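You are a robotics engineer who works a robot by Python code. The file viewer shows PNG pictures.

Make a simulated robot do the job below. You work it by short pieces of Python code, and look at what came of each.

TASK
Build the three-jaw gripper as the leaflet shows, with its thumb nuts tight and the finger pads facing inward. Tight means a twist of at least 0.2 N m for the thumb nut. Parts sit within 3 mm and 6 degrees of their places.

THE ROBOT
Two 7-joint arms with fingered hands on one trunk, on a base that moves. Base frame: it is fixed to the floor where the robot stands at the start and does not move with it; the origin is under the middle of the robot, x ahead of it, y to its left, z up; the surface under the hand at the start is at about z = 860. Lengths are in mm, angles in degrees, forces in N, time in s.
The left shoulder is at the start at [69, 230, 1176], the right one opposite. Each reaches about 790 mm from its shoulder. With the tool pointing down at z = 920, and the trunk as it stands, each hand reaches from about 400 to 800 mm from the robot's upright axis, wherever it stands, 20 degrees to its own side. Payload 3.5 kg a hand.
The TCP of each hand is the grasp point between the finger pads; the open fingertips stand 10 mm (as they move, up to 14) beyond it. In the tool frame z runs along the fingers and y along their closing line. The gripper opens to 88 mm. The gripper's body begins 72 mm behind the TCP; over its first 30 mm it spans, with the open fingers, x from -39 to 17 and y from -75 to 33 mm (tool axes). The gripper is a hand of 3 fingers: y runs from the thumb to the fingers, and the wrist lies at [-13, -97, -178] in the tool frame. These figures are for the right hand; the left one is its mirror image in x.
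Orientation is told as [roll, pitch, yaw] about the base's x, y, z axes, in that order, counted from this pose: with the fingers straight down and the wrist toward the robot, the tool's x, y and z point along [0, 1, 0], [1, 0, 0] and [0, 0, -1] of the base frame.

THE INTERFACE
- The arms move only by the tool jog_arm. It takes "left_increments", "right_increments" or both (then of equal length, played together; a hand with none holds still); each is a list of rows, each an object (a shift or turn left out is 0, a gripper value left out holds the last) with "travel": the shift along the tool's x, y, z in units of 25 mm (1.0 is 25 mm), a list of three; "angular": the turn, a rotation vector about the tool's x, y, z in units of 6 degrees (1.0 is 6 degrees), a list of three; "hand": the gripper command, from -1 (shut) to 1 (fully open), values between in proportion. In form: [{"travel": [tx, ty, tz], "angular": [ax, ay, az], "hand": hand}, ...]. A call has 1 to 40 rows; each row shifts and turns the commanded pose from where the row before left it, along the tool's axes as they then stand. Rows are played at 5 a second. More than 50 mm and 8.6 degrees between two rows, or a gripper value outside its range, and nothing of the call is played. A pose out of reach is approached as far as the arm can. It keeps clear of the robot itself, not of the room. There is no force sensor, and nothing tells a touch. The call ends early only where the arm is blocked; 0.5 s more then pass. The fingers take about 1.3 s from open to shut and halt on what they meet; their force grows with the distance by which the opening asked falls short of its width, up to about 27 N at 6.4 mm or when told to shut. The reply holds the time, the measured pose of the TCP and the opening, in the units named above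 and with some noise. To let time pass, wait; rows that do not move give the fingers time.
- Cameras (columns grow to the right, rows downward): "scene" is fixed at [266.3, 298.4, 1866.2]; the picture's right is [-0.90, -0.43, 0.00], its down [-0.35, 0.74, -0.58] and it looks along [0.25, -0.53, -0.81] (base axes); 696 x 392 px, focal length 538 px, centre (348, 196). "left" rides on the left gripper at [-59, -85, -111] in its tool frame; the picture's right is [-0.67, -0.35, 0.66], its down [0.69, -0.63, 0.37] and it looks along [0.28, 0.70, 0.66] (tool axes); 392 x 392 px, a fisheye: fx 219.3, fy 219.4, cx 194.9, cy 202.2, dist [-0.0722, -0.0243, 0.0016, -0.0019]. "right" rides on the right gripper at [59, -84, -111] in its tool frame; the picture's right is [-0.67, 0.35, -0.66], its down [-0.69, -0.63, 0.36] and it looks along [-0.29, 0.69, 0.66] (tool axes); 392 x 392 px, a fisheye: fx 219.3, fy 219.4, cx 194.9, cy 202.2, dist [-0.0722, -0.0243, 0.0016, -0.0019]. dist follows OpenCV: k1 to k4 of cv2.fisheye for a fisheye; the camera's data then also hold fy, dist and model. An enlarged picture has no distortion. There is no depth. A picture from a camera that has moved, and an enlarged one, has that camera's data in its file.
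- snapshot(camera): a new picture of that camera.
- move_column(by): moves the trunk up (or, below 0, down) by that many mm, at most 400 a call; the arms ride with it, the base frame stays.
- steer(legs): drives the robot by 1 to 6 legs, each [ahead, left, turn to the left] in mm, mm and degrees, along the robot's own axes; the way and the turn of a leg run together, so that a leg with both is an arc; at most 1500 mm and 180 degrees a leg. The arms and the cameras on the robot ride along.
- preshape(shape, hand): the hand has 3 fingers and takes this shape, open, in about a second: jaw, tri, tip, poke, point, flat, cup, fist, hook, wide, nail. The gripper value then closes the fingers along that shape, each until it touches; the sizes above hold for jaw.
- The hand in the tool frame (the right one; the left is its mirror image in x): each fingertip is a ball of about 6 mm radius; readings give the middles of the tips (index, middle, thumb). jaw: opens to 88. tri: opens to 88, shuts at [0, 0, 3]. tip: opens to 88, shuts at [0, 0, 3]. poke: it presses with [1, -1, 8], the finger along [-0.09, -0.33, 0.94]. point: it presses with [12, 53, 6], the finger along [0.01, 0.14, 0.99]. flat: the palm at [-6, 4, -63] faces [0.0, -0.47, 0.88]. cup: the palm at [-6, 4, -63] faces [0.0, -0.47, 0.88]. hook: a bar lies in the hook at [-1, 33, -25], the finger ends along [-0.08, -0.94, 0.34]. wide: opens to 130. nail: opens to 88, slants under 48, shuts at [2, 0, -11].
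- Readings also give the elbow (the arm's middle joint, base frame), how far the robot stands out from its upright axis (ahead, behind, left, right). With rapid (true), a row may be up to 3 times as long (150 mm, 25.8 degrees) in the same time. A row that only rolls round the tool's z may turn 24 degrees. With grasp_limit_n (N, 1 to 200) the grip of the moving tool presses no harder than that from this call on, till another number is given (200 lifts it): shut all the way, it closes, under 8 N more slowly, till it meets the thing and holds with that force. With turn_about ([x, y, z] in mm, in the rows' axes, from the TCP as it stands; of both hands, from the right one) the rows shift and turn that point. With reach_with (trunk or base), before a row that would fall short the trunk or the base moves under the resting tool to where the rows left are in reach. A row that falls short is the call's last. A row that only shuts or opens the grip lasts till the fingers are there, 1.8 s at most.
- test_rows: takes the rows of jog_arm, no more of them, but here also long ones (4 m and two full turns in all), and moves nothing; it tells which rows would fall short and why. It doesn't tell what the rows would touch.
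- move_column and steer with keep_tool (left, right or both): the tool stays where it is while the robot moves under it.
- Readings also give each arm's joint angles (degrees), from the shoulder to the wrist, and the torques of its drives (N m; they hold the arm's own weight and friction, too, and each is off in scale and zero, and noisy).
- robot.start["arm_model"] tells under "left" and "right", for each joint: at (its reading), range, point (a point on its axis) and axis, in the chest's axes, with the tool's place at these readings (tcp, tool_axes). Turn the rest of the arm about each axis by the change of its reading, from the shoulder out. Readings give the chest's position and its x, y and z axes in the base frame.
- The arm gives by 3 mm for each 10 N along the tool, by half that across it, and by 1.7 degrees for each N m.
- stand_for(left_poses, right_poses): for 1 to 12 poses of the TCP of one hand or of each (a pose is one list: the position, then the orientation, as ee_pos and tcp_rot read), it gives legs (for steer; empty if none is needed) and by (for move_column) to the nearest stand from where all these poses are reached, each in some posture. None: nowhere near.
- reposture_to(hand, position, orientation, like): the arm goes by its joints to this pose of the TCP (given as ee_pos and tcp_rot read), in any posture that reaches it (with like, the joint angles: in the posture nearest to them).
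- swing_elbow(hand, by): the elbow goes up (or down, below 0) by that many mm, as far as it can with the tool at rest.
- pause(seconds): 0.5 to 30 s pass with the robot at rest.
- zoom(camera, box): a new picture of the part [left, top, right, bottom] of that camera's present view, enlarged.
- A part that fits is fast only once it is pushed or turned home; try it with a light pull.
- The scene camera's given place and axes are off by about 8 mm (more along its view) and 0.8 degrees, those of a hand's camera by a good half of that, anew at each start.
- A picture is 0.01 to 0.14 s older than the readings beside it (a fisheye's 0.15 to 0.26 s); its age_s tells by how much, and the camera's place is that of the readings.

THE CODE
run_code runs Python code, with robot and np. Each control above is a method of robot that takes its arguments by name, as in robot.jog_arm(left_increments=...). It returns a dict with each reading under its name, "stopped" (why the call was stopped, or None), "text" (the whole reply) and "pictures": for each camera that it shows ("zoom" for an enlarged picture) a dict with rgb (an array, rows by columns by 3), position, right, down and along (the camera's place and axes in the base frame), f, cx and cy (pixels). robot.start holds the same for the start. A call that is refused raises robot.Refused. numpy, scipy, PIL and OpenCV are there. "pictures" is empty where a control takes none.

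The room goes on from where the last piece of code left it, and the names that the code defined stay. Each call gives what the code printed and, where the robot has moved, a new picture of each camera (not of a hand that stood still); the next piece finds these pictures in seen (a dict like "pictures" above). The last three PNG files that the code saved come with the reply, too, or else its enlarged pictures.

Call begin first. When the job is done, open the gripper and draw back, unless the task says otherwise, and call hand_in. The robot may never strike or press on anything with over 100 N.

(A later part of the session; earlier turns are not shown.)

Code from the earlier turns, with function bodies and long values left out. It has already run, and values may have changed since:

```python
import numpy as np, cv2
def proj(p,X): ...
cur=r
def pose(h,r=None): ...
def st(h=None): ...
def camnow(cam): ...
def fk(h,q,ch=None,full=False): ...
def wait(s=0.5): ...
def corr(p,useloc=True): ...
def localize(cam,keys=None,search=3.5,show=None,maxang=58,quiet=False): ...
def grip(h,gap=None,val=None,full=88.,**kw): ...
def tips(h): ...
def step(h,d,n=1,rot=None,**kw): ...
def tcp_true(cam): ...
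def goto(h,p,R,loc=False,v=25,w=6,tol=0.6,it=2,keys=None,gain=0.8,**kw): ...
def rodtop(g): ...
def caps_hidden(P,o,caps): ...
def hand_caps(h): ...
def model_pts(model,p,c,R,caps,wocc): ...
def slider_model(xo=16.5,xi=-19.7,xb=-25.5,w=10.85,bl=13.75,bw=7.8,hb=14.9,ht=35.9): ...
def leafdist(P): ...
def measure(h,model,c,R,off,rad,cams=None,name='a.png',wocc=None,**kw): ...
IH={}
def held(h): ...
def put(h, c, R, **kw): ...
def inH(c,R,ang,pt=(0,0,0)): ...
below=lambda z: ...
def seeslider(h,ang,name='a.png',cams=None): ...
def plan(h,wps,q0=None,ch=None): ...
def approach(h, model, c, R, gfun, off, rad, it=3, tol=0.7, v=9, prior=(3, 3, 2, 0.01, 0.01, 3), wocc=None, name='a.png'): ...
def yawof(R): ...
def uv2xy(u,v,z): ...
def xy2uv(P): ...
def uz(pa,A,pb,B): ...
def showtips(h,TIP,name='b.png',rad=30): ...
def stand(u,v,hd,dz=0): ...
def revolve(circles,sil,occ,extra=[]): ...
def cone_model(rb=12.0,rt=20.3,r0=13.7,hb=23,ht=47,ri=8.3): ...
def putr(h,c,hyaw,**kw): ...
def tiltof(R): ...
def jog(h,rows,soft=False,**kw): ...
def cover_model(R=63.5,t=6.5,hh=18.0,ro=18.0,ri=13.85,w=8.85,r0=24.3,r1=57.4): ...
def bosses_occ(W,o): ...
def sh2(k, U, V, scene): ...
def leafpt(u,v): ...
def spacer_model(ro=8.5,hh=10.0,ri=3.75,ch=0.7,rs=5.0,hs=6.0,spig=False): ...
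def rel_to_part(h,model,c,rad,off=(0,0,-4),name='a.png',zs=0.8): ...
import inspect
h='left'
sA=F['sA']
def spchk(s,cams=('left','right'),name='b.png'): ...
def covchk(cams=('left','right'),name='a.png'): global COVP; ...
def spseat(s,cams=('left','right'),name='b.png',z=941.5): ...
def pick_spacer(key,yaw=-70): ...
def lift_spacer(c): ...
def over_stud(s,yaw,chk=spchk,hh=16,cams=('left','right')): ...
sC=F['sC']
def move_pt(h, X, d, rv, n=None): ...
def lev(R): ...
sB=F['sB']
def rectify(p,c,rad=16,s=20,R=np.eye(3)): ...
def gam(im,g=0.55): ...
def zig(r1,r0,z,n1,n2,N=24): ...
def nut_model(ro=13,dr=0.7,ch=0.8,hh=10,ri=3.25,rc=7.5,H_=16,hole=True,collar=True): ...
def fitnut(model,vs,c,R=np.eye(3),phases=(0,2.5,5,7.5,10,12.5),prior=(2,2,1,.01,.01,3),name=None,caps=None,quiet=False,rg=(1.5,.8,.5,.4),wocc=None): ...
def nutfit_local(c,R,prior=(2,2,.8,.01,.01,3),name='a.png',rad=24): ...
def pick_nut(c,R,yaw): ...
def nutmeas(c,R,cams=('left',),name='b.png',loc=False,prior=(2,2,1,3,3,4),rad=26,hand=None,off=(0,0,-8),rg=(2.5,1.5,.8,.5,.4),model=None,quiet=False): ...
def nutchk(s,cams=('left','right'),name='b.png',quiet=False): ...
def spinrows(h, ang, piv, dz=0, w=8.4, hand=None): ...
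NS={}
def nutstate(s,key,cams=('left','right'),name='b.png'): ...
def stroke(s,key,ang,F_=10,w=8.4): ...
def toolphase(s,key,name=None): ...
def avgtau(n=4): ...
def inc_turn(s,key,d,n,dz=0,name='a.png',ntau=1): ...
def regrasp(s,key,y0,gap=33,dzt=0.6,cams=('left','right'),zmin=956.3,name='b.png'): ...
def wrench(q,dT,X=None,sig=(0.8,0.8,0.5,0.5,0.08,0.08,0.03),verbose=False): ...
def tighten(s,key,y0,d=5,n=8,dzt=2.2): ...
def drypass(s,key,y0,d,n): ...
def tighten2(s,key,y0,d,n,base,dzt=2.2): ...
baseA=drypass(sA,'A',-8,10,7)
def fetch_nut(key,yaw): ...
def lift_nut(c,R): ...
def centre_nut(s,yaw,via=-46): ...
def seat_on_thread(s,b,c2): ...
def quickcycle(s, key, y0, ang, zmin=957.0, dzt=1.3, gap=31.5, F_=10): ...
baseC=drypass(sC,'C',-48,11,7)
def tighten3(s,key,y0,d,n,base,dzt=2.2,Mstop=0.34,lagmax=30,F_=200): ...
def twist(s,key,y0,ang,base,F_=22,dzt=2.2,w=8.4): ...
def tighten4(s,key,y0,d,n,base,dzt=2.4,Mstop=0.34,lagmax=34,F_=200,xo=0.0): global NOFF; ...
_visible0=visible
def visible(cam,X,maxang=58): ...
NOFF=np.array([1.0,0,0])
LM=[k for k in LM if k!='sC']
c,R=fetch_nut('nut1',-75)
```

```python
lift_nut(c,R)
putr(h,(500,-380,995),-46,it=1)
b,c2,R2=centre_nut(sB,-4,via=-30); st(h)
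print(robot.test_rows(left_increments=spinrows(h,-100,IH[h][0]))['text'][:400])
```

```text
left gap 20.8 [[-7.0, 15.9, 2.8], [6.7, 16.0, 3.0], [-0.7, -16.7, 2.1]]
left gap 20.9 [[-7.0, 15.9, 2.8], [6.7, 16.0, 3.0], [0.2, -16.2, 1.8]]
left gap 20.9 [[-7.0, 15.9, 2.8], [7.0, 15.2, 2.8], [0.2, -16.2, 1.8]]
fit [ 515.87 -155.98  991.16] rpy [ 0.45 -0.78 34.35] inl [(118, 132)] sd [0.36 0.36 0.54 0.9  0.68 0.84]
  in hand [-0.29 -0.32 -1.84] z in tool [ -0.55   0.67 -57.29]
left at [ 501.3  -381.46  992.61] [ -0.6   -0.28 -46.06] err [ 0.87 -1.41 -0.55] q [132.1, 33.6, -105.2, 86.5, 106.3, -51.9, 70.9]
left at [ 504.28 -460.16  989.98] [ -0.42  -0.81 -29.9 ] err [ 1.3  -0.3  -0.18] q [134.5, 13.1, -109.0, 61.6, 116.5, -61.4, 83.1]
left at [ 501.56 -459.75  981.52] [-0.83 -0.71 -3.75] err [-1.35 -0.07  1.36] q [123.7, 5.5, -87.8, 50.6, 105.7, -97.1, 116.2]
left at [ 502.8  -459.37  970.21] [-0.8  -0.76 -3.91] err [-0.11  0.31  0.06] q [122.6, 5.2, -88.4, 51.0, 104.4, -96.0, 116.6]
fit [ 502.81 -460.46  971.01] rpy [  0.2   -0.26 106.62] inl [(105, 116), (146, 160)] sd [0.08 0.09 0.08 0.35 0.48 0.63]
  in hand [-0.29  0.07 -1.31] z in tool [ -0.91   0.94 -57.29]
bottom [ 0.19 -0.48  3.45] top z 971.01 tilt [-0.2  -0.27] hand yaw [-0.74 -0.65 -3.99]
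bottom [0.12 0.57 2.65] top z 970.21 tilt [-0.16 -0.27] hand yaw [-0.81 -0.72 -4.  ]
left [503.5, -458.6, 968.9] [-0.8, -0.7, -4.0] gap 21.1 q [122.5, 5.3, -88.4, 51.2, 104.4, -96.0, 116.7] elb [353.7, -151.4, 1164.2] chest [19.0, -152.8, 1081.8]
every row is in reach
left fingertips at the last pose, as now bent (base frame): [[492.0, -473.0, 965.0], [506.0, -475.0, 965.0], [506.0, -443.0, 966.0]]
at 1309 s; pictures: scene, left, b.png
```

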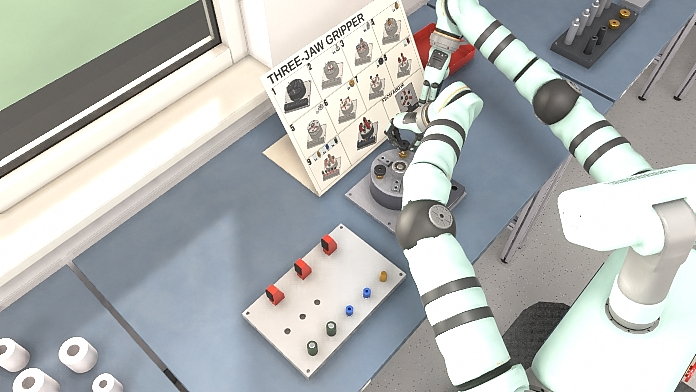

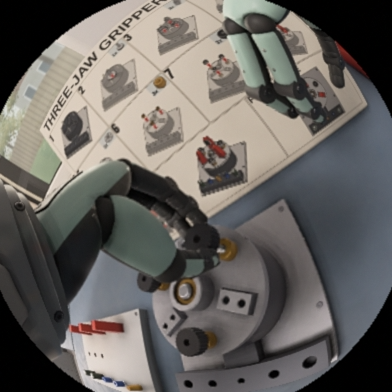

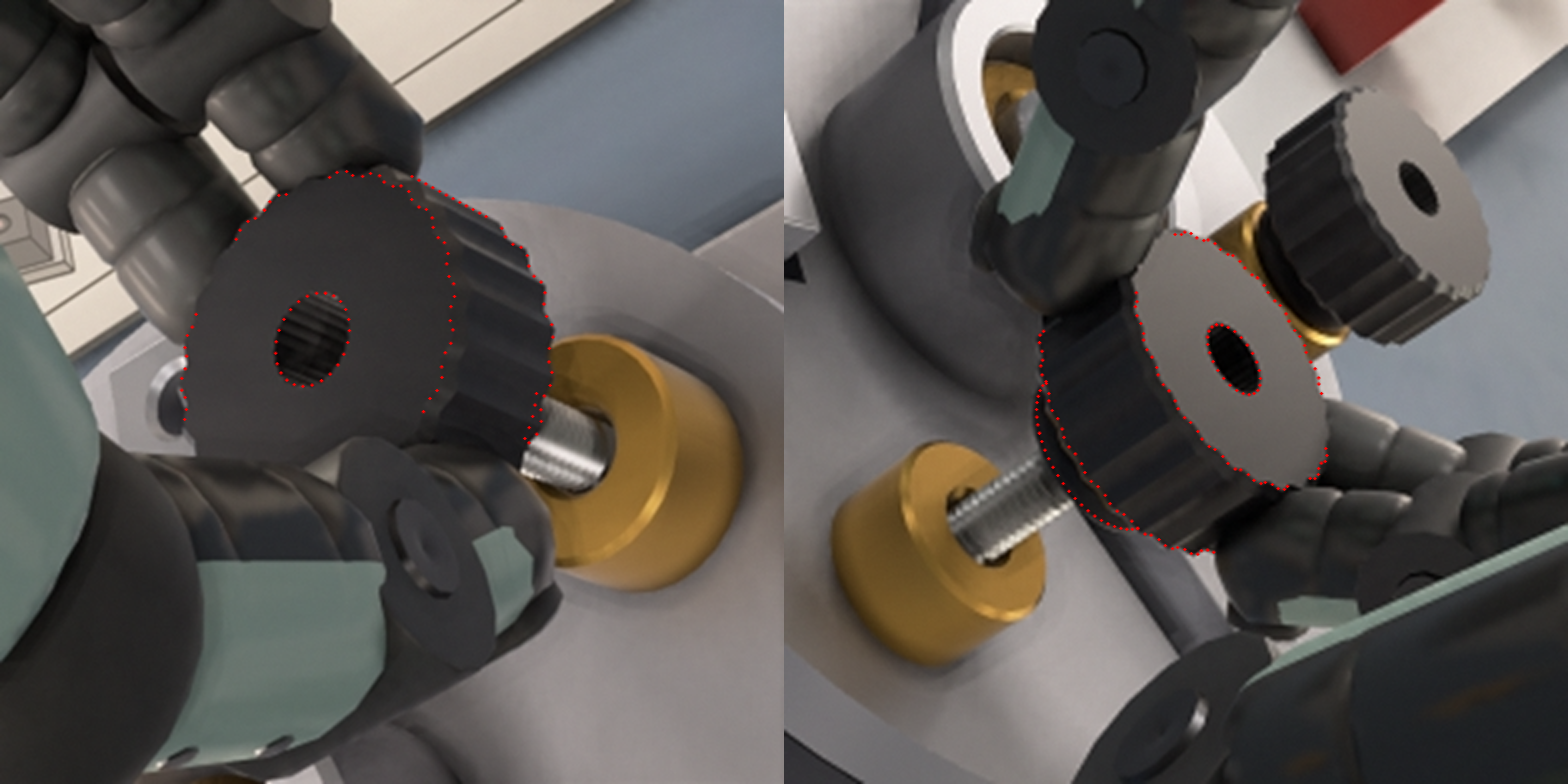

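```python
b,c2,R2=seat_on_thread(sB,b,c2)
assert c2[2]<960.8 and np.linalg.norm(b[:2])<0.6
jog(h,spinrows(h,-100,IH[h][0],dz=-0.3)); wait(); tips(h)
LM=[k for k in LM if k!='sB']
NS['B']=(959.95,0); NOFF=np.array([0.8,0,0])
regrasp(sB,'B',-2,gap=31.5,dzt=1.3,zmin=956.6)
stroke(sB,'B',102); NS['B']=(NS['B'][0]-0.27,0)
for i in range(4): quickcycle(sB,'B',-2,102,zmin=956.6)
regrasp(sB,'B',-2,gap=31.5,dzt=1.3,zmin=956.6); st(h)
```

```text
bottom [-0.88  0.19 -3.91] top z 963.65 tilt [0.52 0.6 ] hand yaw [-0.73 -0.7  -3.99]
bottom [-0.07 -0.18 -5.92] top z 961.64 tilt [-0.48  0.54] hand yaw [-0.75 -0.67 -3.98]
bottom [-0.24  0.16 -7.24] top z 960.32 tilt [-0.18  0.25] hand yaw [-0.76 -0.77 -3.99]
[ 0.01  0.01 -1.53] [14.62, 7.22, 3.15, -2.14, -0.15, -0.21, 0.06]
bottom [-0.16  0.09 -7.27] top z 960.29 tilt [-0.22  0.28] hand yaw [-0.75 -0.73 -3.99]
[ 0.11 -0.29 -2.16] [13.38, 6.63, 2.68, -1.9, -0.04, -0.08, 0.07]
left gap 20.2 [[-7.4, 15.2, 2.9], [7.3, 14.7, 3.7], [1.2, -15.5, 2.3]]
left gap 31.4 [[-7.3, 21.5, 3.1], [7.0, 20.5, 3.1], [-0.2, -22.3, 2.1]]
 nut B top 960.13 phase 7.1 off [-0.26 -0.08] [(153, 182), (204, 216)] in tool [ 0.57  0.38 -1.6 ] yaw -1.8
left gap 22.4 [[-7.8, 17.2, 2.7], [7.9, 17.0, 2.5], [0.0, -15.8, 2.0]]
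 after stroke [[-7.6, 14.8, 3.3], [6.5, 16.2, 3.6], [0.5, -16.2, 1.2]] [16.72, 4.68, 2.96, 1.79, 0.6, 0.1, 0.17]
left gap 30.5 [[-7.2, 21.1, 3.4], [7.1, 22.0, 3.1], [0.1, -22.3, 3.8]]
left gap 20.3 [[-7.4, 15.7, 4.4], [8.1, 15.7, 3.6], [0.6, -15.9, 2.1]]
   cycle: in tool [ 0.54 -0.36 -1.68] [(152, 184)] est top 959.59 [[-7.2, 15.6, 2.9], [6.6, 15.8, 3.0], [0.7, -17.0, 2.5]] [0.56, 0.63, 0.14]
left gap 29.4 [[-6.5, 20.8, 3.4], [7.5, 21.6, 4.0], [-0.1, -22.5, 3.3]]
left gap 20.5 [[-7.3, 14.1, 3.0], [7.7, 15.9, 2.9], [0.1, -16.0, 1.5]]
   cycle: in tool [ 0.82 -0.87 -1.31] [(154, 179)] est top 959.32 [[-7.8, 12.6, 3.6], [8.8, 15.1, 3.1], [-0.3, -17.2, 2.8]] [0.72, 0.79, 0.17]
left gap 29.6 [[-8.1, 21.4, 4.4], [7.5, 22.1, 4.4], [0.8, -22.6, 2.1]]
left gap 18.0 [[-8.1, 13.8, 4.3], [8.4, 16.3, 2.6], [0.3, -16.0, 1.4]]
   cycle: in tool [ 0.94 -0.48 -0.61] [(156, 179)] est top 959.05 [[-7.4, 12.3, 2.7], [7.2, 13.8, 2.4], [-1.8, -18.0, 1.5]] [0.49, 1.12, 0.07]
left gap 32.2 [[-7.7, 22.0, 2.5], [7.4, 21.1, 3.3], [-1.7, -22.5, 2.4]]
left gap 21.4 [[-6.8, 15.5, 2.6], [6.2, 16.8, 3.1], [0.3, -15.5, 2.2]]
   cycle: in tool [ 0.68  0.5  -0.98] [(157, 181)] est top 958.78 [[-6.9, 14.2, 3.0], [8.1, 16.1, 2.9], [0.3, -15.5, 2.2]] [0.65, 0.85, 0.12]
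left gap 31.5 [[-6.9, 21.5, 3.7], [7.2, 21.4, 3.1], [0.5, -21.7, 3.2]]
 nut B top 958.79 phase 7.8 off [-0.29  0.01] [(153, 178), (196, 213)] in tool [ 0.2  -0.7  -0.79] yaw -1.8
left [502.0, -460.0, 955.9] [0.1, 0.2, -1.9] gap 31.5 q [120.7, 2.8, -86.3, 47.4, 103.5, -99.0, 117.5] elb [348.8, -157.0, 1151.6] chest [19.5, -153.8, 1081.0]
at 1386 s; pictures: scene, left, b.png
```

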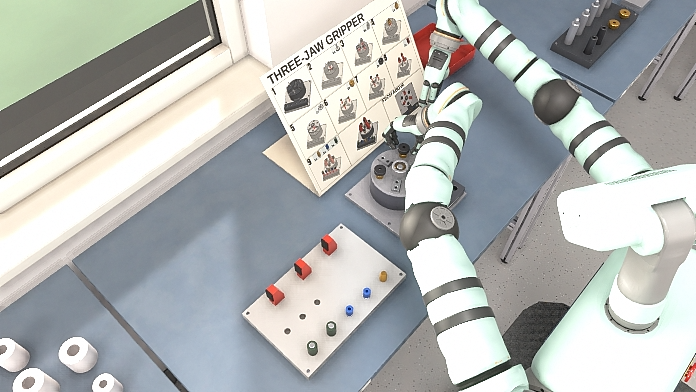

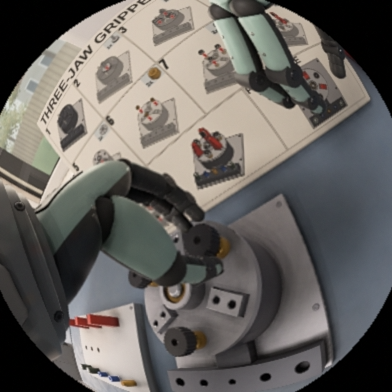

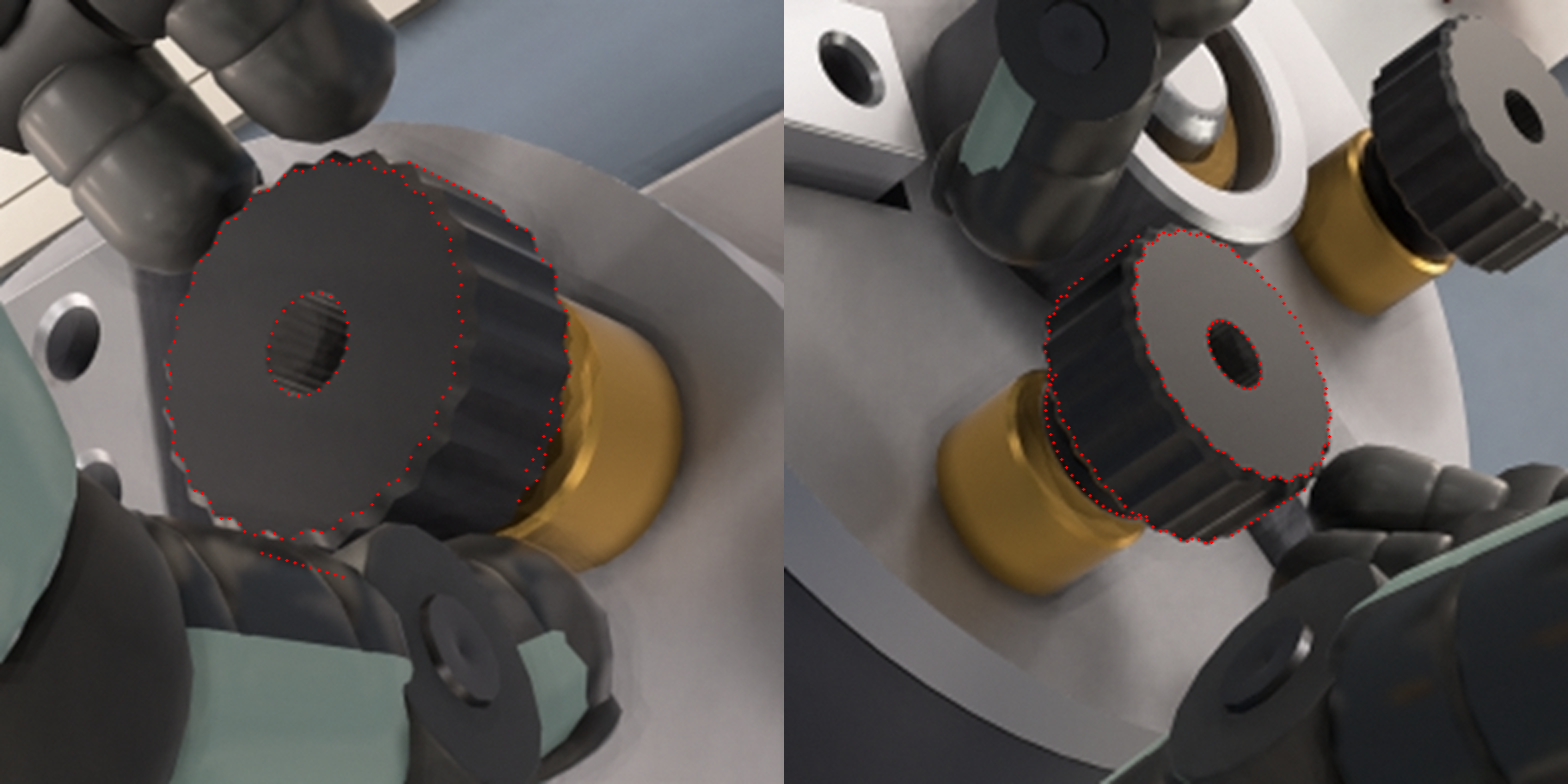

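```python
stroke(sB,'B',102); NS['B']=(NS['B'][0]-0.27,0)
for i in range(8): quickcycle(sB,'B',-2,102,zmin=956.0)
baseB=drypass(sB,'B',0,11,7); print(baseB)
regrasp(sB,'B',-2,gap=32,dzt=2,zmin=954)
```

```text
left gap 19.1 [[-7.6, 15.1, 2.9], [8.2, 15.1, 2.5], [-0.5, -18.0, 1.7]]
 after stroke [[-7.4, 15.0, 3.0], [8.4, 14.5, 2.8], [-0.8, -16.9, 3.7]] [17.7, 4.5, 3.3, 2.67, 0.79, 0.84, 0.16]
left gap 29.8 [[-7.5, 21.4, 2.6], [8.1, 21.0, 3.0], [-0.1, -22.8, 2.4]]
left gap 18.8 [[-6.7, 14.4, 3.3], [6.9, 17.4, 3.8], [-1.0, -15.6, 3.1]]
   cycle: in tool [ 1.47 -0.74 -0.96] [(153, 179)] est top 958.25 [[-7.0, 13.0, 3.3], [6.9, 14.4, 3.0], [-1.2, -17.4, 2.5]] [1.13, 0.9, 0.18]
left gap 32.1 [[-7.1, 20.4, 3.2], [7.5, 21.0, 2.9], [-0.1, -24.2, 1.8]]
left gap 21.6 [[-7.5, 16.2, 3.2], [7.0, 16.9, 3.1], [0.2, -15.7, 2.0]]
   cycle: in tool [ 1.63  0.26 -0.82] [(159, 182)] est top 957.98 [[-8.1, 14.2, 3.3], [6.7, 16.0, 3.3], [0.3, -16.1, 1.9]] [0.51, 0.51, 0.15]
left gap 30.5 [[-8.6, 20.7, 3.2], [6.5, 22.4, 3.6], [0.2, -21.8, 2.0]]
left gap 20.0 [[-7.3, 15.0, 2.3], [8.2, 15.9, 4.2], [0.1, -15.7, 2.4]]
   cycle: in tool [ 0.98  0.71 -0.84] [(160, 181)] est top 957.71 [[-6.4, 14.3, 2.9], [7.4, 15.2, 2.5], [1.0, -17.5, 1.8]] [0.31, 0.48, 0.12]
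left gap 31.4 [[-7.0, 21.6, 3.0], [7.9, 22.3, 3.0], [0.8, -23.0, 1.6]]
left gap 21.6 [[-6.6, 15.9, 3.4], [7.6, 16.4, 2.8], [0.5, -16.0, 1.8]]
   cycle: in tool [ 0.57 -0.33 -1.66] [(155, 182)] est top 957.44 [[-8.3, 14.4, 3.3], [8.1, 15.0, 3.8], [0.5, -16.0, 1.8]] [0.56, 0.51, 0.15]
left gap 30.8 [[-7.9, 20.6, 3.2], [8.0, 20.1, 3.0], [-0.6, -21.8, 2.3]]
left gap 20.8 [[-7.0, 16.2, 2.6], [7.2, 16.4, 2.5], [0.0, -16.8, 1.3]]
   cycle: in tool [ 1.26  0.46 -1.68] [(74, 173)] est top 957.17 [[-8.0, 14.7, 3.0], [6.8, 15.3, 3.1], [0.0, -16.4, 1.8]] [0.32, 0.24, 0.05]
left gap 29.7 [[-7.8, 21.6, 4.2], [6.9, 21.9, 3.8], [-0.1, -22.2, 1.1]]
left gap 20.3 [[-7.6, 15.2, 2.4], [7.6, 15.5, 3.4], [0.1, -18.0, 1.7]]
   cycle: in tool [ 0.65 -0.68 -0.92] [(154, 176)] est top 956.90 [[-8.0, 13.3, 3.0], [6.4, 15.1, 4.5], [1.1, -16.7, 2.9]] [0.52, 0.56, 0.13]
left gap 29.2 [[-8.1, 21.1, 3.0], [6.6, 21.1, 3.6], [-0.2, -23.2, 3.1]]
left gap 18.7 [[-7.3, 15.5, 3.4], [7.0, 15.5, 3.3], [0.5, -15.6, 3.4]]
   cycle: in tool [ 1.29  0.37 -0.67] [(165, 184)] est top 956.63 [[-8.3, 13.9, 3.3], [7.1, 16.6, 3.6], [-0.3, -15.3, 3.0]] [0.64, 0.5, 0.14]
left gap 33.4 [[-6.8, 21.2, 3.6], [6.8, 22.7, 2.9], [-0.4, -23.1, 2.5]]
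left gap 19.1 [[-7.6, 14.4, 3.4], [7.8, 15.5, 4.1], [0.9, -17.2, 1.7]]
   cycle: in tool [ 0.51 -0.29  0.26] [(161, 178)] est top 956.36 [[-7.9, 13.9, 3.4], [7.6, 13.8, 2.7], [-1.2, -16.6, 2.2]] [0.68, 0.33, 0.06]
left gap 32.9 [[-7.4, 22.2, 3.3], [7.5, 22.4, 3.3], [-1.0, -23.5, 2.0]]
 nut B top 956.75 phase 0.9 off [-0.34  0.08] [(156, 179)] in tool [ 0.09 -0.16  0.28] yaw -0.2
[[-10.9   15.36   6.79   3.74  -1.96  -0.27  -0.07   0.11]
 [-22.    15.48   6.79   4.19  -1.71  -0.23  -0.01   0.11]
 [-32.9   15.66   6.28   4.4   -1.35  -0.18   0.05   0.11]
 [-43.9   15.87   6.08   4.62  -1.08  -0.14   0.14   0.11]
 [-55.2   15.97   5.41   4.72  -0.8   -0.07   0.22   0.08]
 [-66.    16.34   5.47   4.67  -0.2    0.01   0.24   0.11]
 [-77.    16.54   5.44   4.5    0.34   0.09   0.29   0.11]]
left gap 32.9 [[-7.4, 22.2, 3.3], [7.5, 22.4, 3.3], [-1.0, -23.5, 2.0]]
 nut B top 956.29 phase 0.9 off [-0.31  0.15] [(156, 181), (200, 216)] in tool [ 1.15 -0.09 -0.9 ] yaw -1.9
at 1516 s; pictures: scene, b.png
```

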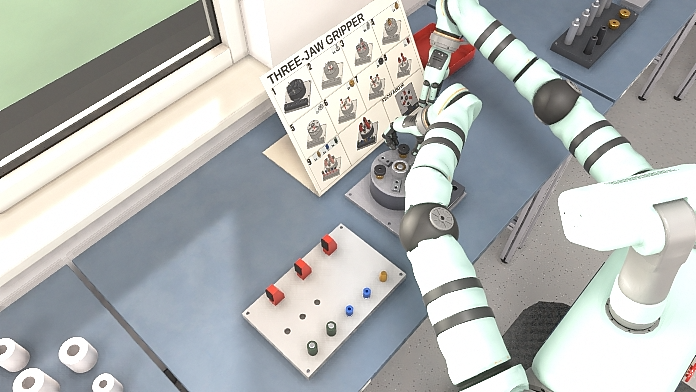

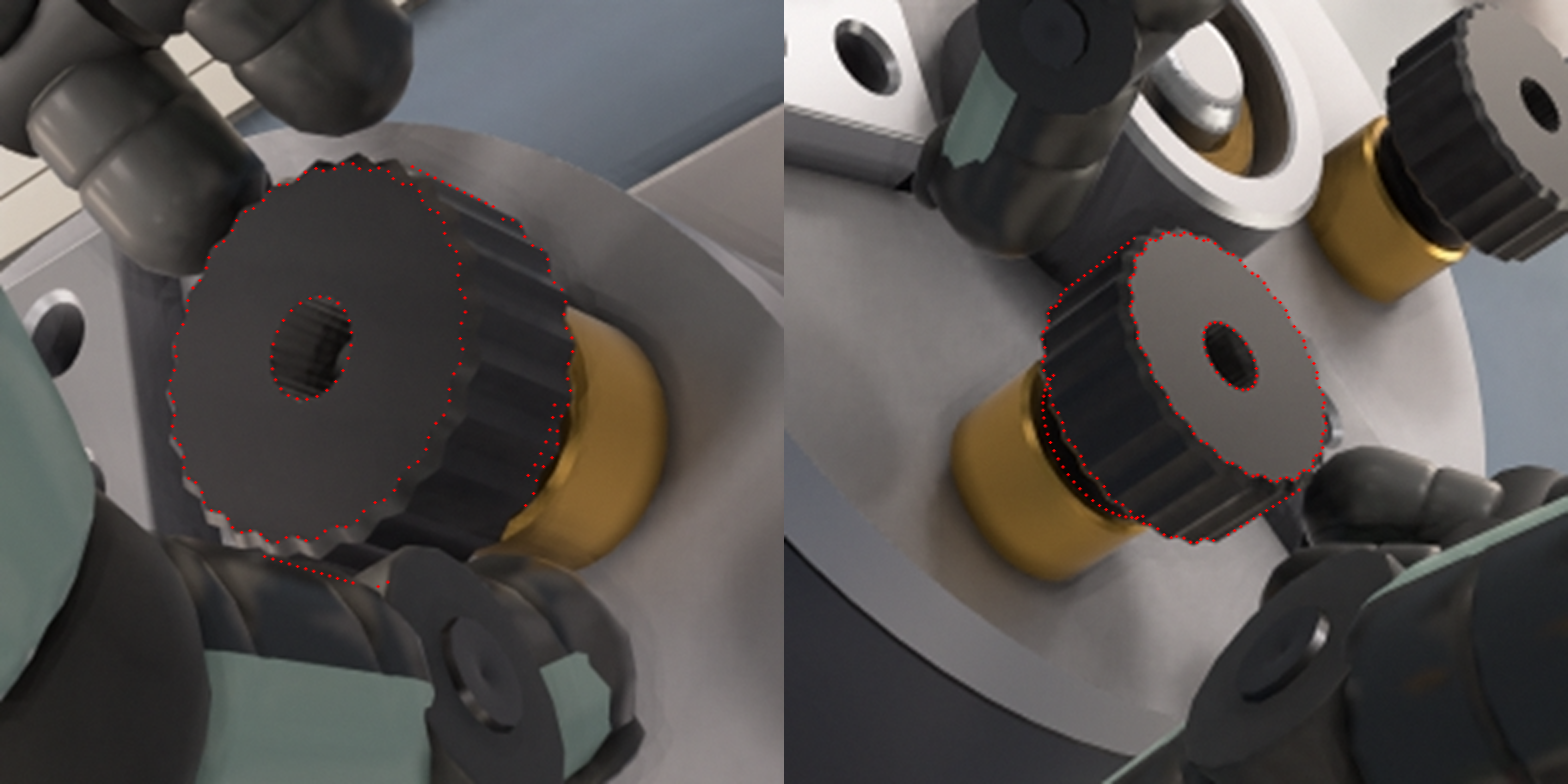

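```python
src=inspect.getsource(tighten4).replace("or min(t[0,1],t[1,1])<9: break","or min(t[0,1],t[1,1])<9 or (t[2,0]>0.8 and -x[5]>0.25): break")
exec(src)
log=tighten4(sB,'B',-2,6,9,baseB,Mstop=0.42)
NS['B']=(956.25,NS['B'][1])
log=tighten4(sB,'B',-2,6,9,baseB,Mstop=0.42)
```

```text
left gap 32.9 [[-7.4, 22.2, 3.3], [7.5, 22.4, 3.3], [-1.0, -23.5, 2.0]]
 nut B top 956.36 phase 0.9 off [-0.24  0.19] [(162, 185), (196, 216)] in tool [ 0.74  0.45 -2.64] yaw -2.4
left gap 20.6 [[-7.0, 15.3, 2.8], [8.3, 16.4, 3.1], [0.2, -14.9, 1.6]]
  yaw -8 nut -1.1 total -1.1 tool [-0.02 -0.27 -3.17] dT [0.03 0.17 0.03] F [-1.2 -0.6  2. ] Mz -0.01 [[-7.4, 14.1, 2.9], [8.1, 15.7, 3.1], [-1.8, -15.1, 1.3]]
  yaw -14 nut -4.7 total -5.7 tool [-0.29  0.19 -3.14] dT [-0.23  0.36  0.04] F [ 0.5 -2.6  1.1] Mz -0.07 [[-7.4, 14.1, 2.9], [6.5, 13.7, 2.5], [-1.8, -15.1, 1.3]]
  yaw -20 nut -3.1 total -8.8 tool [-0.12 -0.3  -3.2 ] dT [-0.52  0.5   0.02] F [ 1.9 -4.2  1.3] Mz -0.15 [[-7.4, 14.1, 2.9], [7.3, 13.7, 1.5], [-3.2, -15.3, 2.4]]
  yaw -26 nut -2.8 total -11.6 tool [-0.09 -0.6  -3.22] dT [-0.36  0.6  -0.04] F [ 1.5 -4.   1.3] Mz -0.24 [[-7.4, 14.1, 2.9], [9.5, 14.2, 3.2], [-3.2, -15.3, 2.4]]
  yaw -32 nut -5.0 total -16.6 tool [-0.1  -0.8  -2.95] dT [-0.4   0.61 -0.01] F [ 0.7 -3.9  3.2] Mz -0.17 [[-7.4, 14.1, 2.9], [9.5, 14.2, 3.2], [-2.1, -15.1, 2.4]]
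  yaw -38 nut -8.5 total -25.1 tool [ 0.72 -0.4  -2.69] dT [-0.46  0.41 -0.09] F [ 2.  -3.4  1.4] Mz -0.22 [[-7.4, 14.1, 2.9], [9.5, 14.2, 3.2], [-1.3, -15.4, 1.6]]
  yaw -44 nut -6.4 total -31.4 tool [ 0.53 -0.77 -3.02] dT [-0.56 -0.04 -0.16] F [ 2.4 -0.8  1.9] Mz -0.19 [[-7.4, 14.1, 2.9], [9.5, 14.2, 3.2], [-1.3, -15.4, 1.6]]
  yaw -50 nut -5.6 total -37.1 tool [ 0.41 -0.81 -2.99] dT [-0.71 -0.09 -0.13] F [2.8 0.4 4.1] Mz -0.14 [[-6.4, 13.9, 3.9], [7.3, 14.7, 3.5], [-1.3, -15.4, 1.6]]
  yaw -56 nut -6.4 total -43.5 tool [ 0.11 -0.97 -3.12] dT [-0.53  0.17 -0.16] F [ 2.7 -1.6  2.1] Mz -0.21 [[-6.4, 13.9, 3.9], [6.6, 14.1, 3.1], [-0.7, -15.5, 1.9]]
left gap 33.1 [[-7.6, 23.0, 3.4], [6.8, 21.7, 3.5], [-0.4, -23.2, 2.6]]
 nut B top 956.27 phase 3.9 off [-0.28  0.19] [(157, 182), (176, 205)] in tool [ 0.3  -1.38 -2.12] yaw -56.0
phase change mod 15: 2.9363467321389773
left gap 33.1 [[-7.6, 23.0, 3.4], [6.8, 21.7, 3.5], [-0.4, -23.2, 2.6]]
 nut B top 956.25 phase 3.7 off [-0.25  0.22] [(153, 181), (201, 216)] in tool [ 0.65 -0.73 -2.13] yaw -1.9
left gap 21.4 [[-8.4, 14.1, 3.4], [8.0, 14.8, 2.0], [-0.7, -16.3, 1.7]]
  yaw -8 nut 0.4 total 0.4 tool [ 0.67 -0.84 -3.03] dT [ 0.16 -0.56 -0.21] F [-0.9  4.1  0.6] Mz -0.12 [[-8.4, 14.1, 3.4], [7.5, 13.1, 3.1], [-2.9, -14.4, 1.8]]
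  yaw -14 nut 0.2 total 0.6 tool [ 0.1  -0.8  -2.59] dT [ 0.25 -0.19 -0.13] F [-1.5  2.2  0.6] Mz -0.10 [[-6.5, 14.9, 2.5], [6.4, 14.3, 2.3], [-5.0, -14.9, 1.7]]
  yaw -20 nut -2.5 total -1.8 tool [ 0.51 -0.84 -3.19] dT [ 0.01 -0.55 -0.3 ] F [-0.4  3.6  0.4] Mz -0.22 [[-5.9, 15.4, 3.9], [8.2, 13.7, 2.2], [-5.0, -14.9, 1.7]]
  yaw -25 nut 1.1 total -0.7 tool [ 0.33  0.12 -2.56] dT [ 0.27  0.1  -0.12] F [-2.   0.4  0.6] Mz -0.13 [[-5.9, 15.4, 3.9], [8.6, 13.8, 2.1], [-4.3, -15.5, 1.5]]
  yaw -31 nut -7.1 total -7.8 tool [-0.24 -0.35 -3.39] dT [ 0.12 -0.23 -0.26] F [-0.5  1.7 -0.5] Mz -0.24 [[-8.4, 14.7, 2.7], [8.6, 13.8, 2.1], [-1.1, -15.9, 1.7]]
  yaw -37 nut -4.2 total -12.0 tool [ 0.47 -0.63 -3.39] dT [-0.54 -0.39 -0.3 ] F [2.8 0.6 0.1] Mz -0.28 [[-6.8, 14.0, 2.6], [8.6, 13.8, 2.1], [-1.1, -15.9, 1.7]]
  yaw -44 nut -4.8 total -16.9 tool [ 0.31 -0.57 -3.29] dT [-0.35 -0.16 -0.28] F [1.9 0.4 0.9] Mz -0.33 [[-6.8, 14.0, 2.6], [8.6, 13.8, 2.1], [-1.1, -15.9, 1.7]]
  yaw -49 nut -4.6 total -21.5 tool [ 0.1  -0.77 -3.64] dT [-0.08 -0.07 -0.27] F [ 0.8 -0.1 -1.3] Mz -0.32 [[-6.8, 14.0, 2.6], [8.6, 13.8, 2.1], [-1.1, -15.9, 1.7]]
  yaw -56 nut -5.0 total -26.4 tool [ 0.   -0.76 -3.55] dT [-0.24  0.02 -0.25] F [ 1.3 -0.2  0.6] Mz -0.32 [[-6.8, 14.0, 2.6], [9.1, 13.4, 1.4], [-1.1, -15.9, 1.7]]
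left gap 32.5 [[-6.9, 22.3, 4.0], [8.3, 22.4, 3.2], [0.3, -22.5, 1.9]]
 nut B top 956.26 phase 7.3 off [-0.13  0.19] [(153, 179), (160, 195)] in tool [ 0.47 -0.02 -2.22] yaw -56.0
phase change mod 15: -11.382802877921888
at 1539 s; pictures: scene, left, a.png, b.png
```

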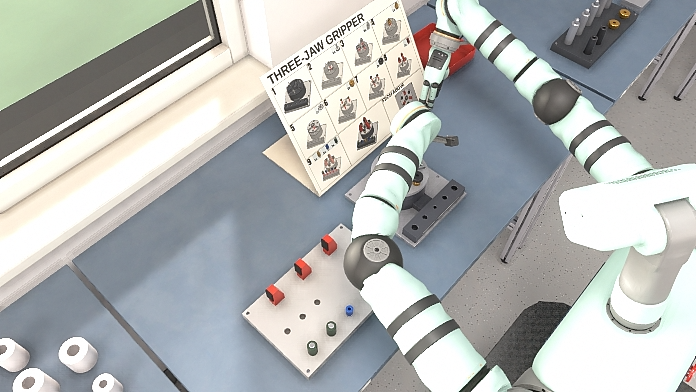

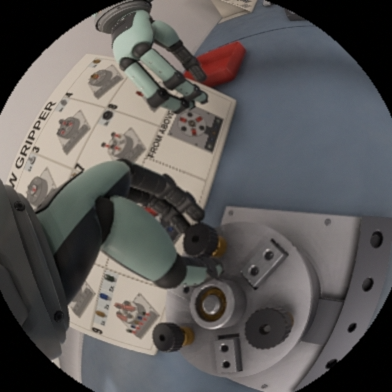

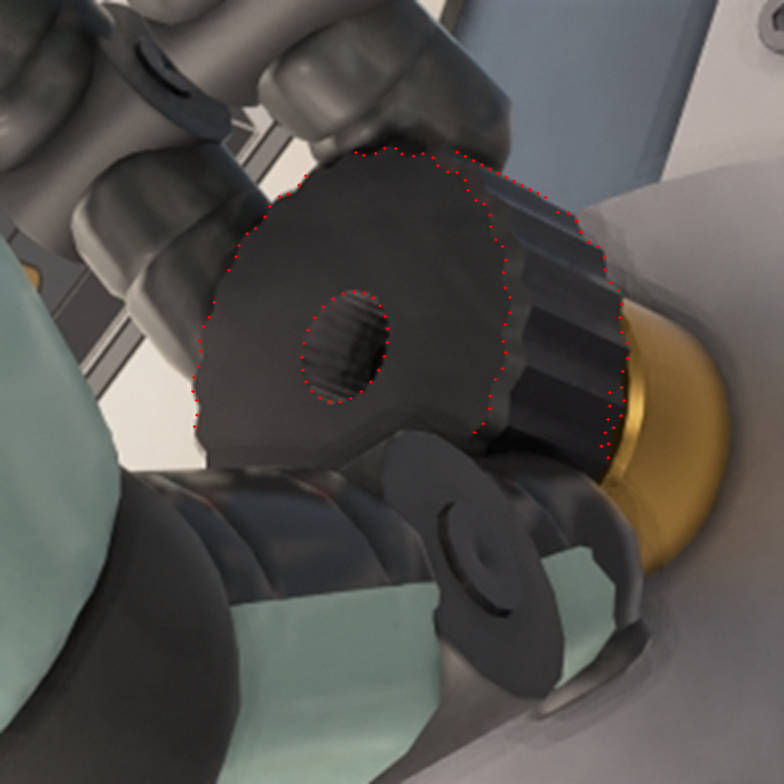

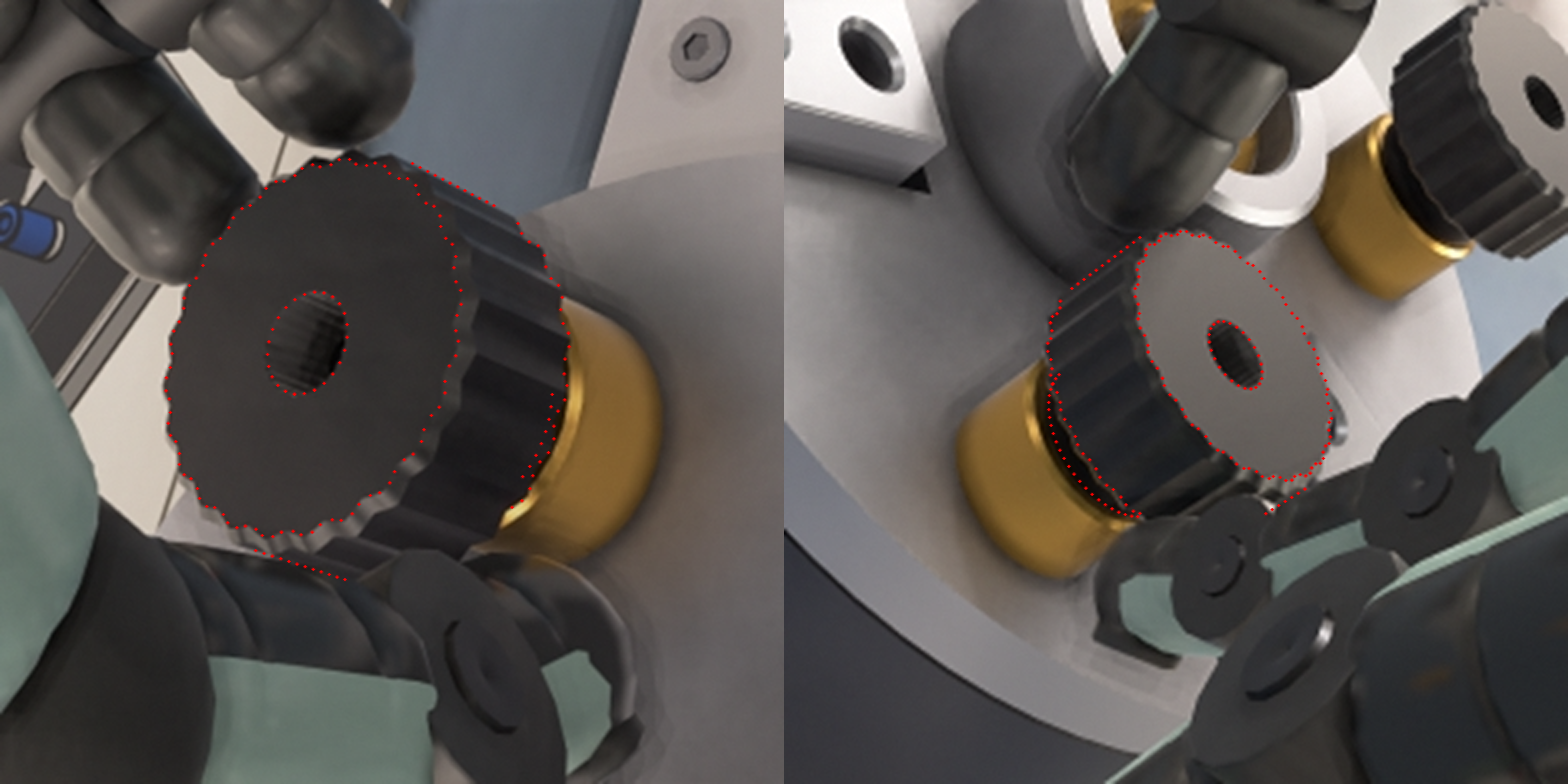

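```python
log=tighten4(sB,'B',-2,6,9,baseB,Mstop=0.42)
```

```text
left gap 33.1 [[-6.9, 22.3, 4.0], [8.0, 21.5, 2.7], [0.3, -22.5, 1.9]]
 nut B top 956.32 phase 7.1 off [-0.32  0.07] [(158, 179), (202, 216)] in tool [ 0.54 -1.17 -2.45] yaw -1.9
left gap 16.8 [[-8.0, 13.5, 3.7], [8.3, 14.7, 3.4], [-1.0, -16.4, 2.0]]
  yaw -8 nut -1.6 total -1.6 tool [ 0.46 -1.05 -3.25] dT [ 0.35 -0.12 -0.17] F [-2.1  2.   0.4] Mz -0.14 [[-8.3, 13.7, 3.2], [6.4, 13.8, 3.7], [-3.2, -15.0, 1.8]]
  yaw -14 nut -1.0 total -2.6 tool [ 1.6  -0.29 -2.82] dT [ 0.22 -0.41 -0.11] F [-0.9  3.3 -0.3] Mz -0.03 [[-5.9, 14.1, 2.7], [11.2, 14.0, 3.5], [-4.3, -14.1, 2.4]]
  yaw -20 nut -0.1 total -2.7 tool [ 0.94  0.03 -3.59] dT [ 0.48 -0.03 -0.29] F [-3.2  2.   0.7] Mz -0.27 [[-10.2, 13.6, 2.8], [7.6, 13.1, 2.9], [-6.3, -14.3, 2.1]]
  yaw -26 nut 0.6 total -2.1 tool [ 0.3   0.28 -3.4 ] dT [ 0.14 -0.32 -0.22] F [ 0.1  2.  -1.9] Mz -0.18 [[-5.7, 14.8, 5.3], [9.9, 13.5, 3.1], [-3.1, -13.0, 2.3]]
  yaw -31 nut -1.9 total -4.0 tool [ 1.06  0.07 -3.96] dT [-0.34 -0.49 -0.34] F [ 2.2  2.  -0.6] Mz -0.34 [[-9.5, 12.7, 2.2], [10.4, 11.9, 3.2], [-3.5, -14.2, 1.8]]
  yaw -37 nut -3.3 total -7.3 tool [ 0.71 -0.23 -3.64] dT [-0.59 -0.52 -0.42] F [ 3.7  1.5 -0.5] Mz -0.44 [[-9.5, 12.7, 2.2], [8.2, 14.2, 2.6], [-4.3, -14.4, 1.9]]
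left gap 33.3 [[-8.0, 23.1, 3.2], [7.5, 21.8, 3.0], [-0.9, -23.9, 1.9]]
 nut B top 956.23 phase 0.1 off [-0.25  0.14] [(168, 185), (203, 217)] in tool [-0.63 -0.45 -2.74] yaw -38.0
phase change mod 15: -7.072354601916334
at 1550 s; pictures: scene, left, a.png, b.png
```

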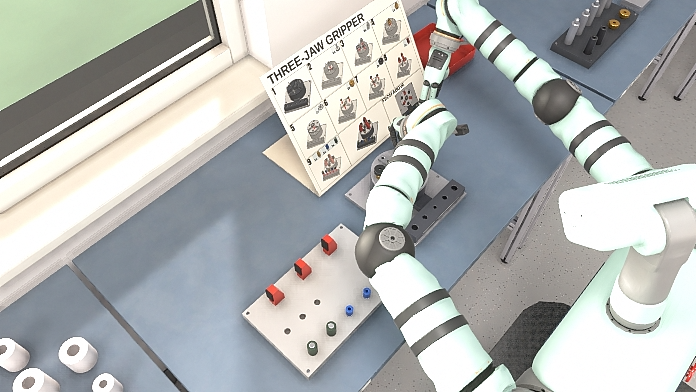

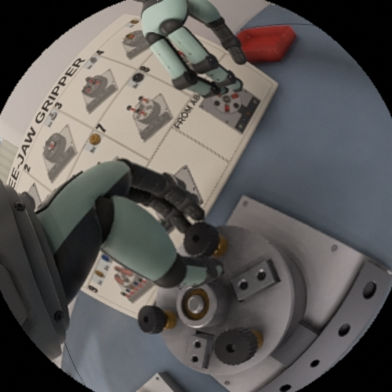

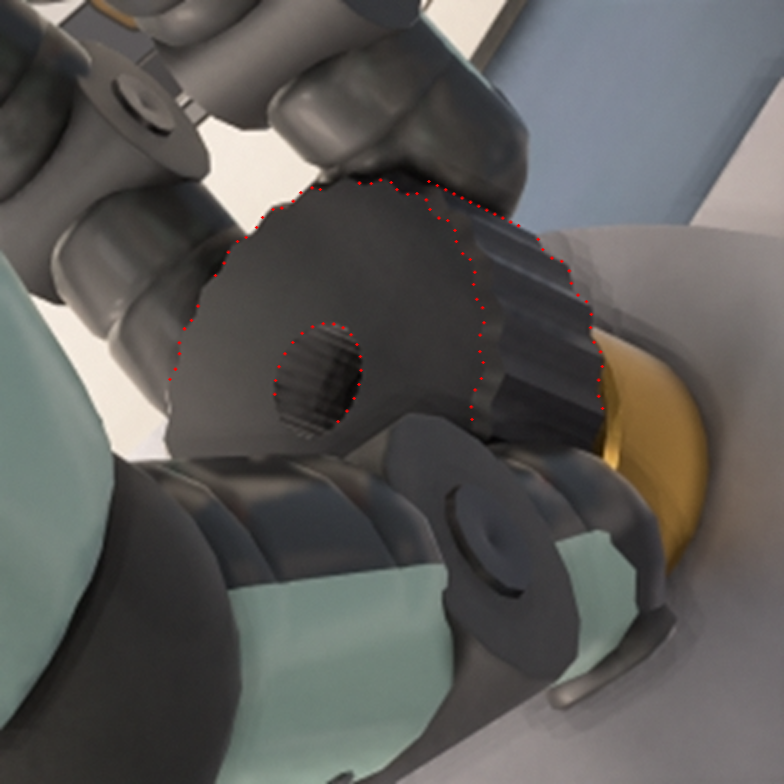

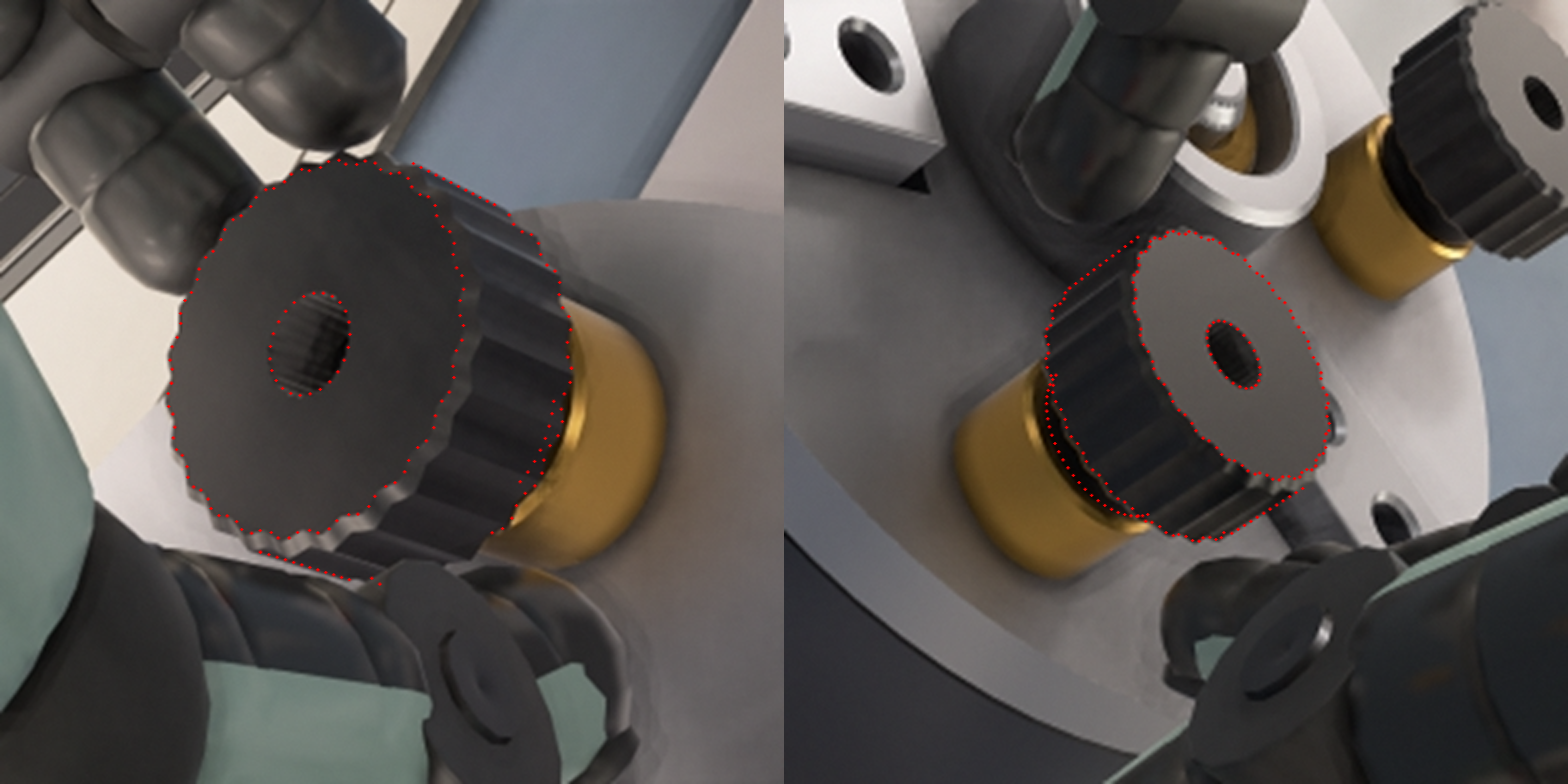

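```python
step(h,(0,0,32),n=3); wait()
goto(h,(sA[0],sA[1],985),-12,it=1); wait(); localize(h)
goto(h,(sA[0]-0.2,sA[1]-0.2,968),-12,loc=True,it=2)
nutstate(sA,'A'); nutstate(sC,'C',name='c.png')
p,Rt=tcp_true(h); step(h,np.array([sA[0],sA[1],959])-p,n=3); wait()
NS['A']=(956.1,NS['A'][1])
log=tighten4(sA,'A',-12,6,8,baseA,Mstop=0.40)
step(h,(0,0,45),n=4); wait()
```

```text
left at [ 525.73 -385.21  984.17] [ -0.03  -0.2  -11.73] err [ 0.8  -1.88 -0.83] q [120.0, 24.6, -86.8, 75.5, 101.0, -93.3, 113.4]
loc left ['FR', 'NL', 'm2', 'm3', 'TFR'] rot [-0.01  0.03 -0.02] shift [-2.65  0.66  1.02] res 0.11
left at [ 524.08 -384.05  968.1 ] [ -0.02   0.26 -12.16] err [-0.65 -0.52  0.1 ] q [118.5, 24.6, -87.3, 76.6, 99.4, -92.2, 113.8]
 nut A top 956.20 phase 1.5 off [-0.28  0.03] [(140, 150), (197, 220)] in tool [ 0.86  0.45 11.9 ] yaw -12.2
 nut C top 956.06 phase 2.1 off [-0.07  0.1 ] [(115, 169), (207, 218)] in tool [-33.84 -71.2   12.38] yaw -12.2
left gap 33.6 [[-7.5, 22.3, 2.6], [7.5, 21.8, 3.0], [0.6, -23.3, 1.7]]
 nut A top 956.13 phase 1.3 off [-0.26  0.15] [(161, 187), (204, 221)] in tool [ 0.37  0.14 -2.91] yaw -12.2
left gap 17.1 [[-8.0, 14.6, 2.8], [8.0, 14.9, 3.8], [-1.3, -16.1, 1.5]]
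  yaw -18 nut -0.3 total -0.3 tool [-0.61 -0.67 -3.55] dT [ 0.3   0.55 -0.06] F [-4.6 -1.7  2.7] Mz -0.11 [[-6.4, 15.5, 4.2], [6.8, 13.7, 3.2], [-1.7, -16.3, 2.1]]
  yaw -24 nut -0.9 total -1.2 tool [-0.42 -1.03 -3.74] dT [-0.29  0.46 -0.06] F [-1.2 -2.7  2.6] Mz -0.19 [[-7.7, 14.0, 2.8], [8.8, 13.1, 2.2], [-4.2, -15.3, 1.9]]
  yaw -30 nut -1.2 total -2.4 tool [ 0.69 -0.97 -3.21] dT [ 0.22  0.15 -0.14] F [-3.9  1.2  3. ] Mz -0.14 [[-8.5, 13.0, 2.9], [8.3, 14.2, 3.6], [-2.8, -16.0, 1.1]]
  yaw -36 nut -1.4 total -3.9 tool [ 1.11 -1.15 -3.59] dT [-0.14  0.15 -0.19] F [-1.6 -0.2  2.2] Mz -0.22 [[-9.1, 12.9, 3.0], [8.3, 14.2, 3.6], [-3.6, -15.0, 2.5]]
  yaw -42 nut 1.6 total -2.3 tool [ 1.01 -0.54 -2.86] dT [-0.24 -0.12 -0.26] F [-0.8  1.1  2.1] Mz -0.24 [[-9.1, 12.9, 3.0], [9.9, 13.5, 3.2], [-6.5, -15.2, 2.7]]
  yaw -47 nut 0.6 total -1.7 tool [ 1.26 -0.77 -3.37] dT [-0.46  0.01 -0.2 ] F [ 0.4 -0.8  2.1] Mz -0.16 [[-10.6, 11.9, 2.3], [9.8, 14.1, 2.8], [-3.0, -14.9, 3.1]]
  yaw -53 nut -1.0 total -2.7 tool [ 3.2  -1.15 -3.15] dT [-1.28 -1.21 -0.49] F [5.  5.2 2.9] Mz -0.24 [[-7.1, 11.5, 2.9], [6.0, 16.1, 4.3], [0.9, -15.5, 2.2]]
left gap 33.8 [[-7.6, 22.2, 2.9], [7.1, 22.1, 3.1], [0.4, -22.6, 1.0]]
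 nut A top 956.21 phase 0.3 off [-0.24  0.02] [(160, 184), (169, 191)] in tool [ 0.69 -0.2  -3.01] yaw -54.0
phase change mod 15: -0.9251177375100124
at 1570 s; pictures: scene, left, c.png, a.png, b.png
```

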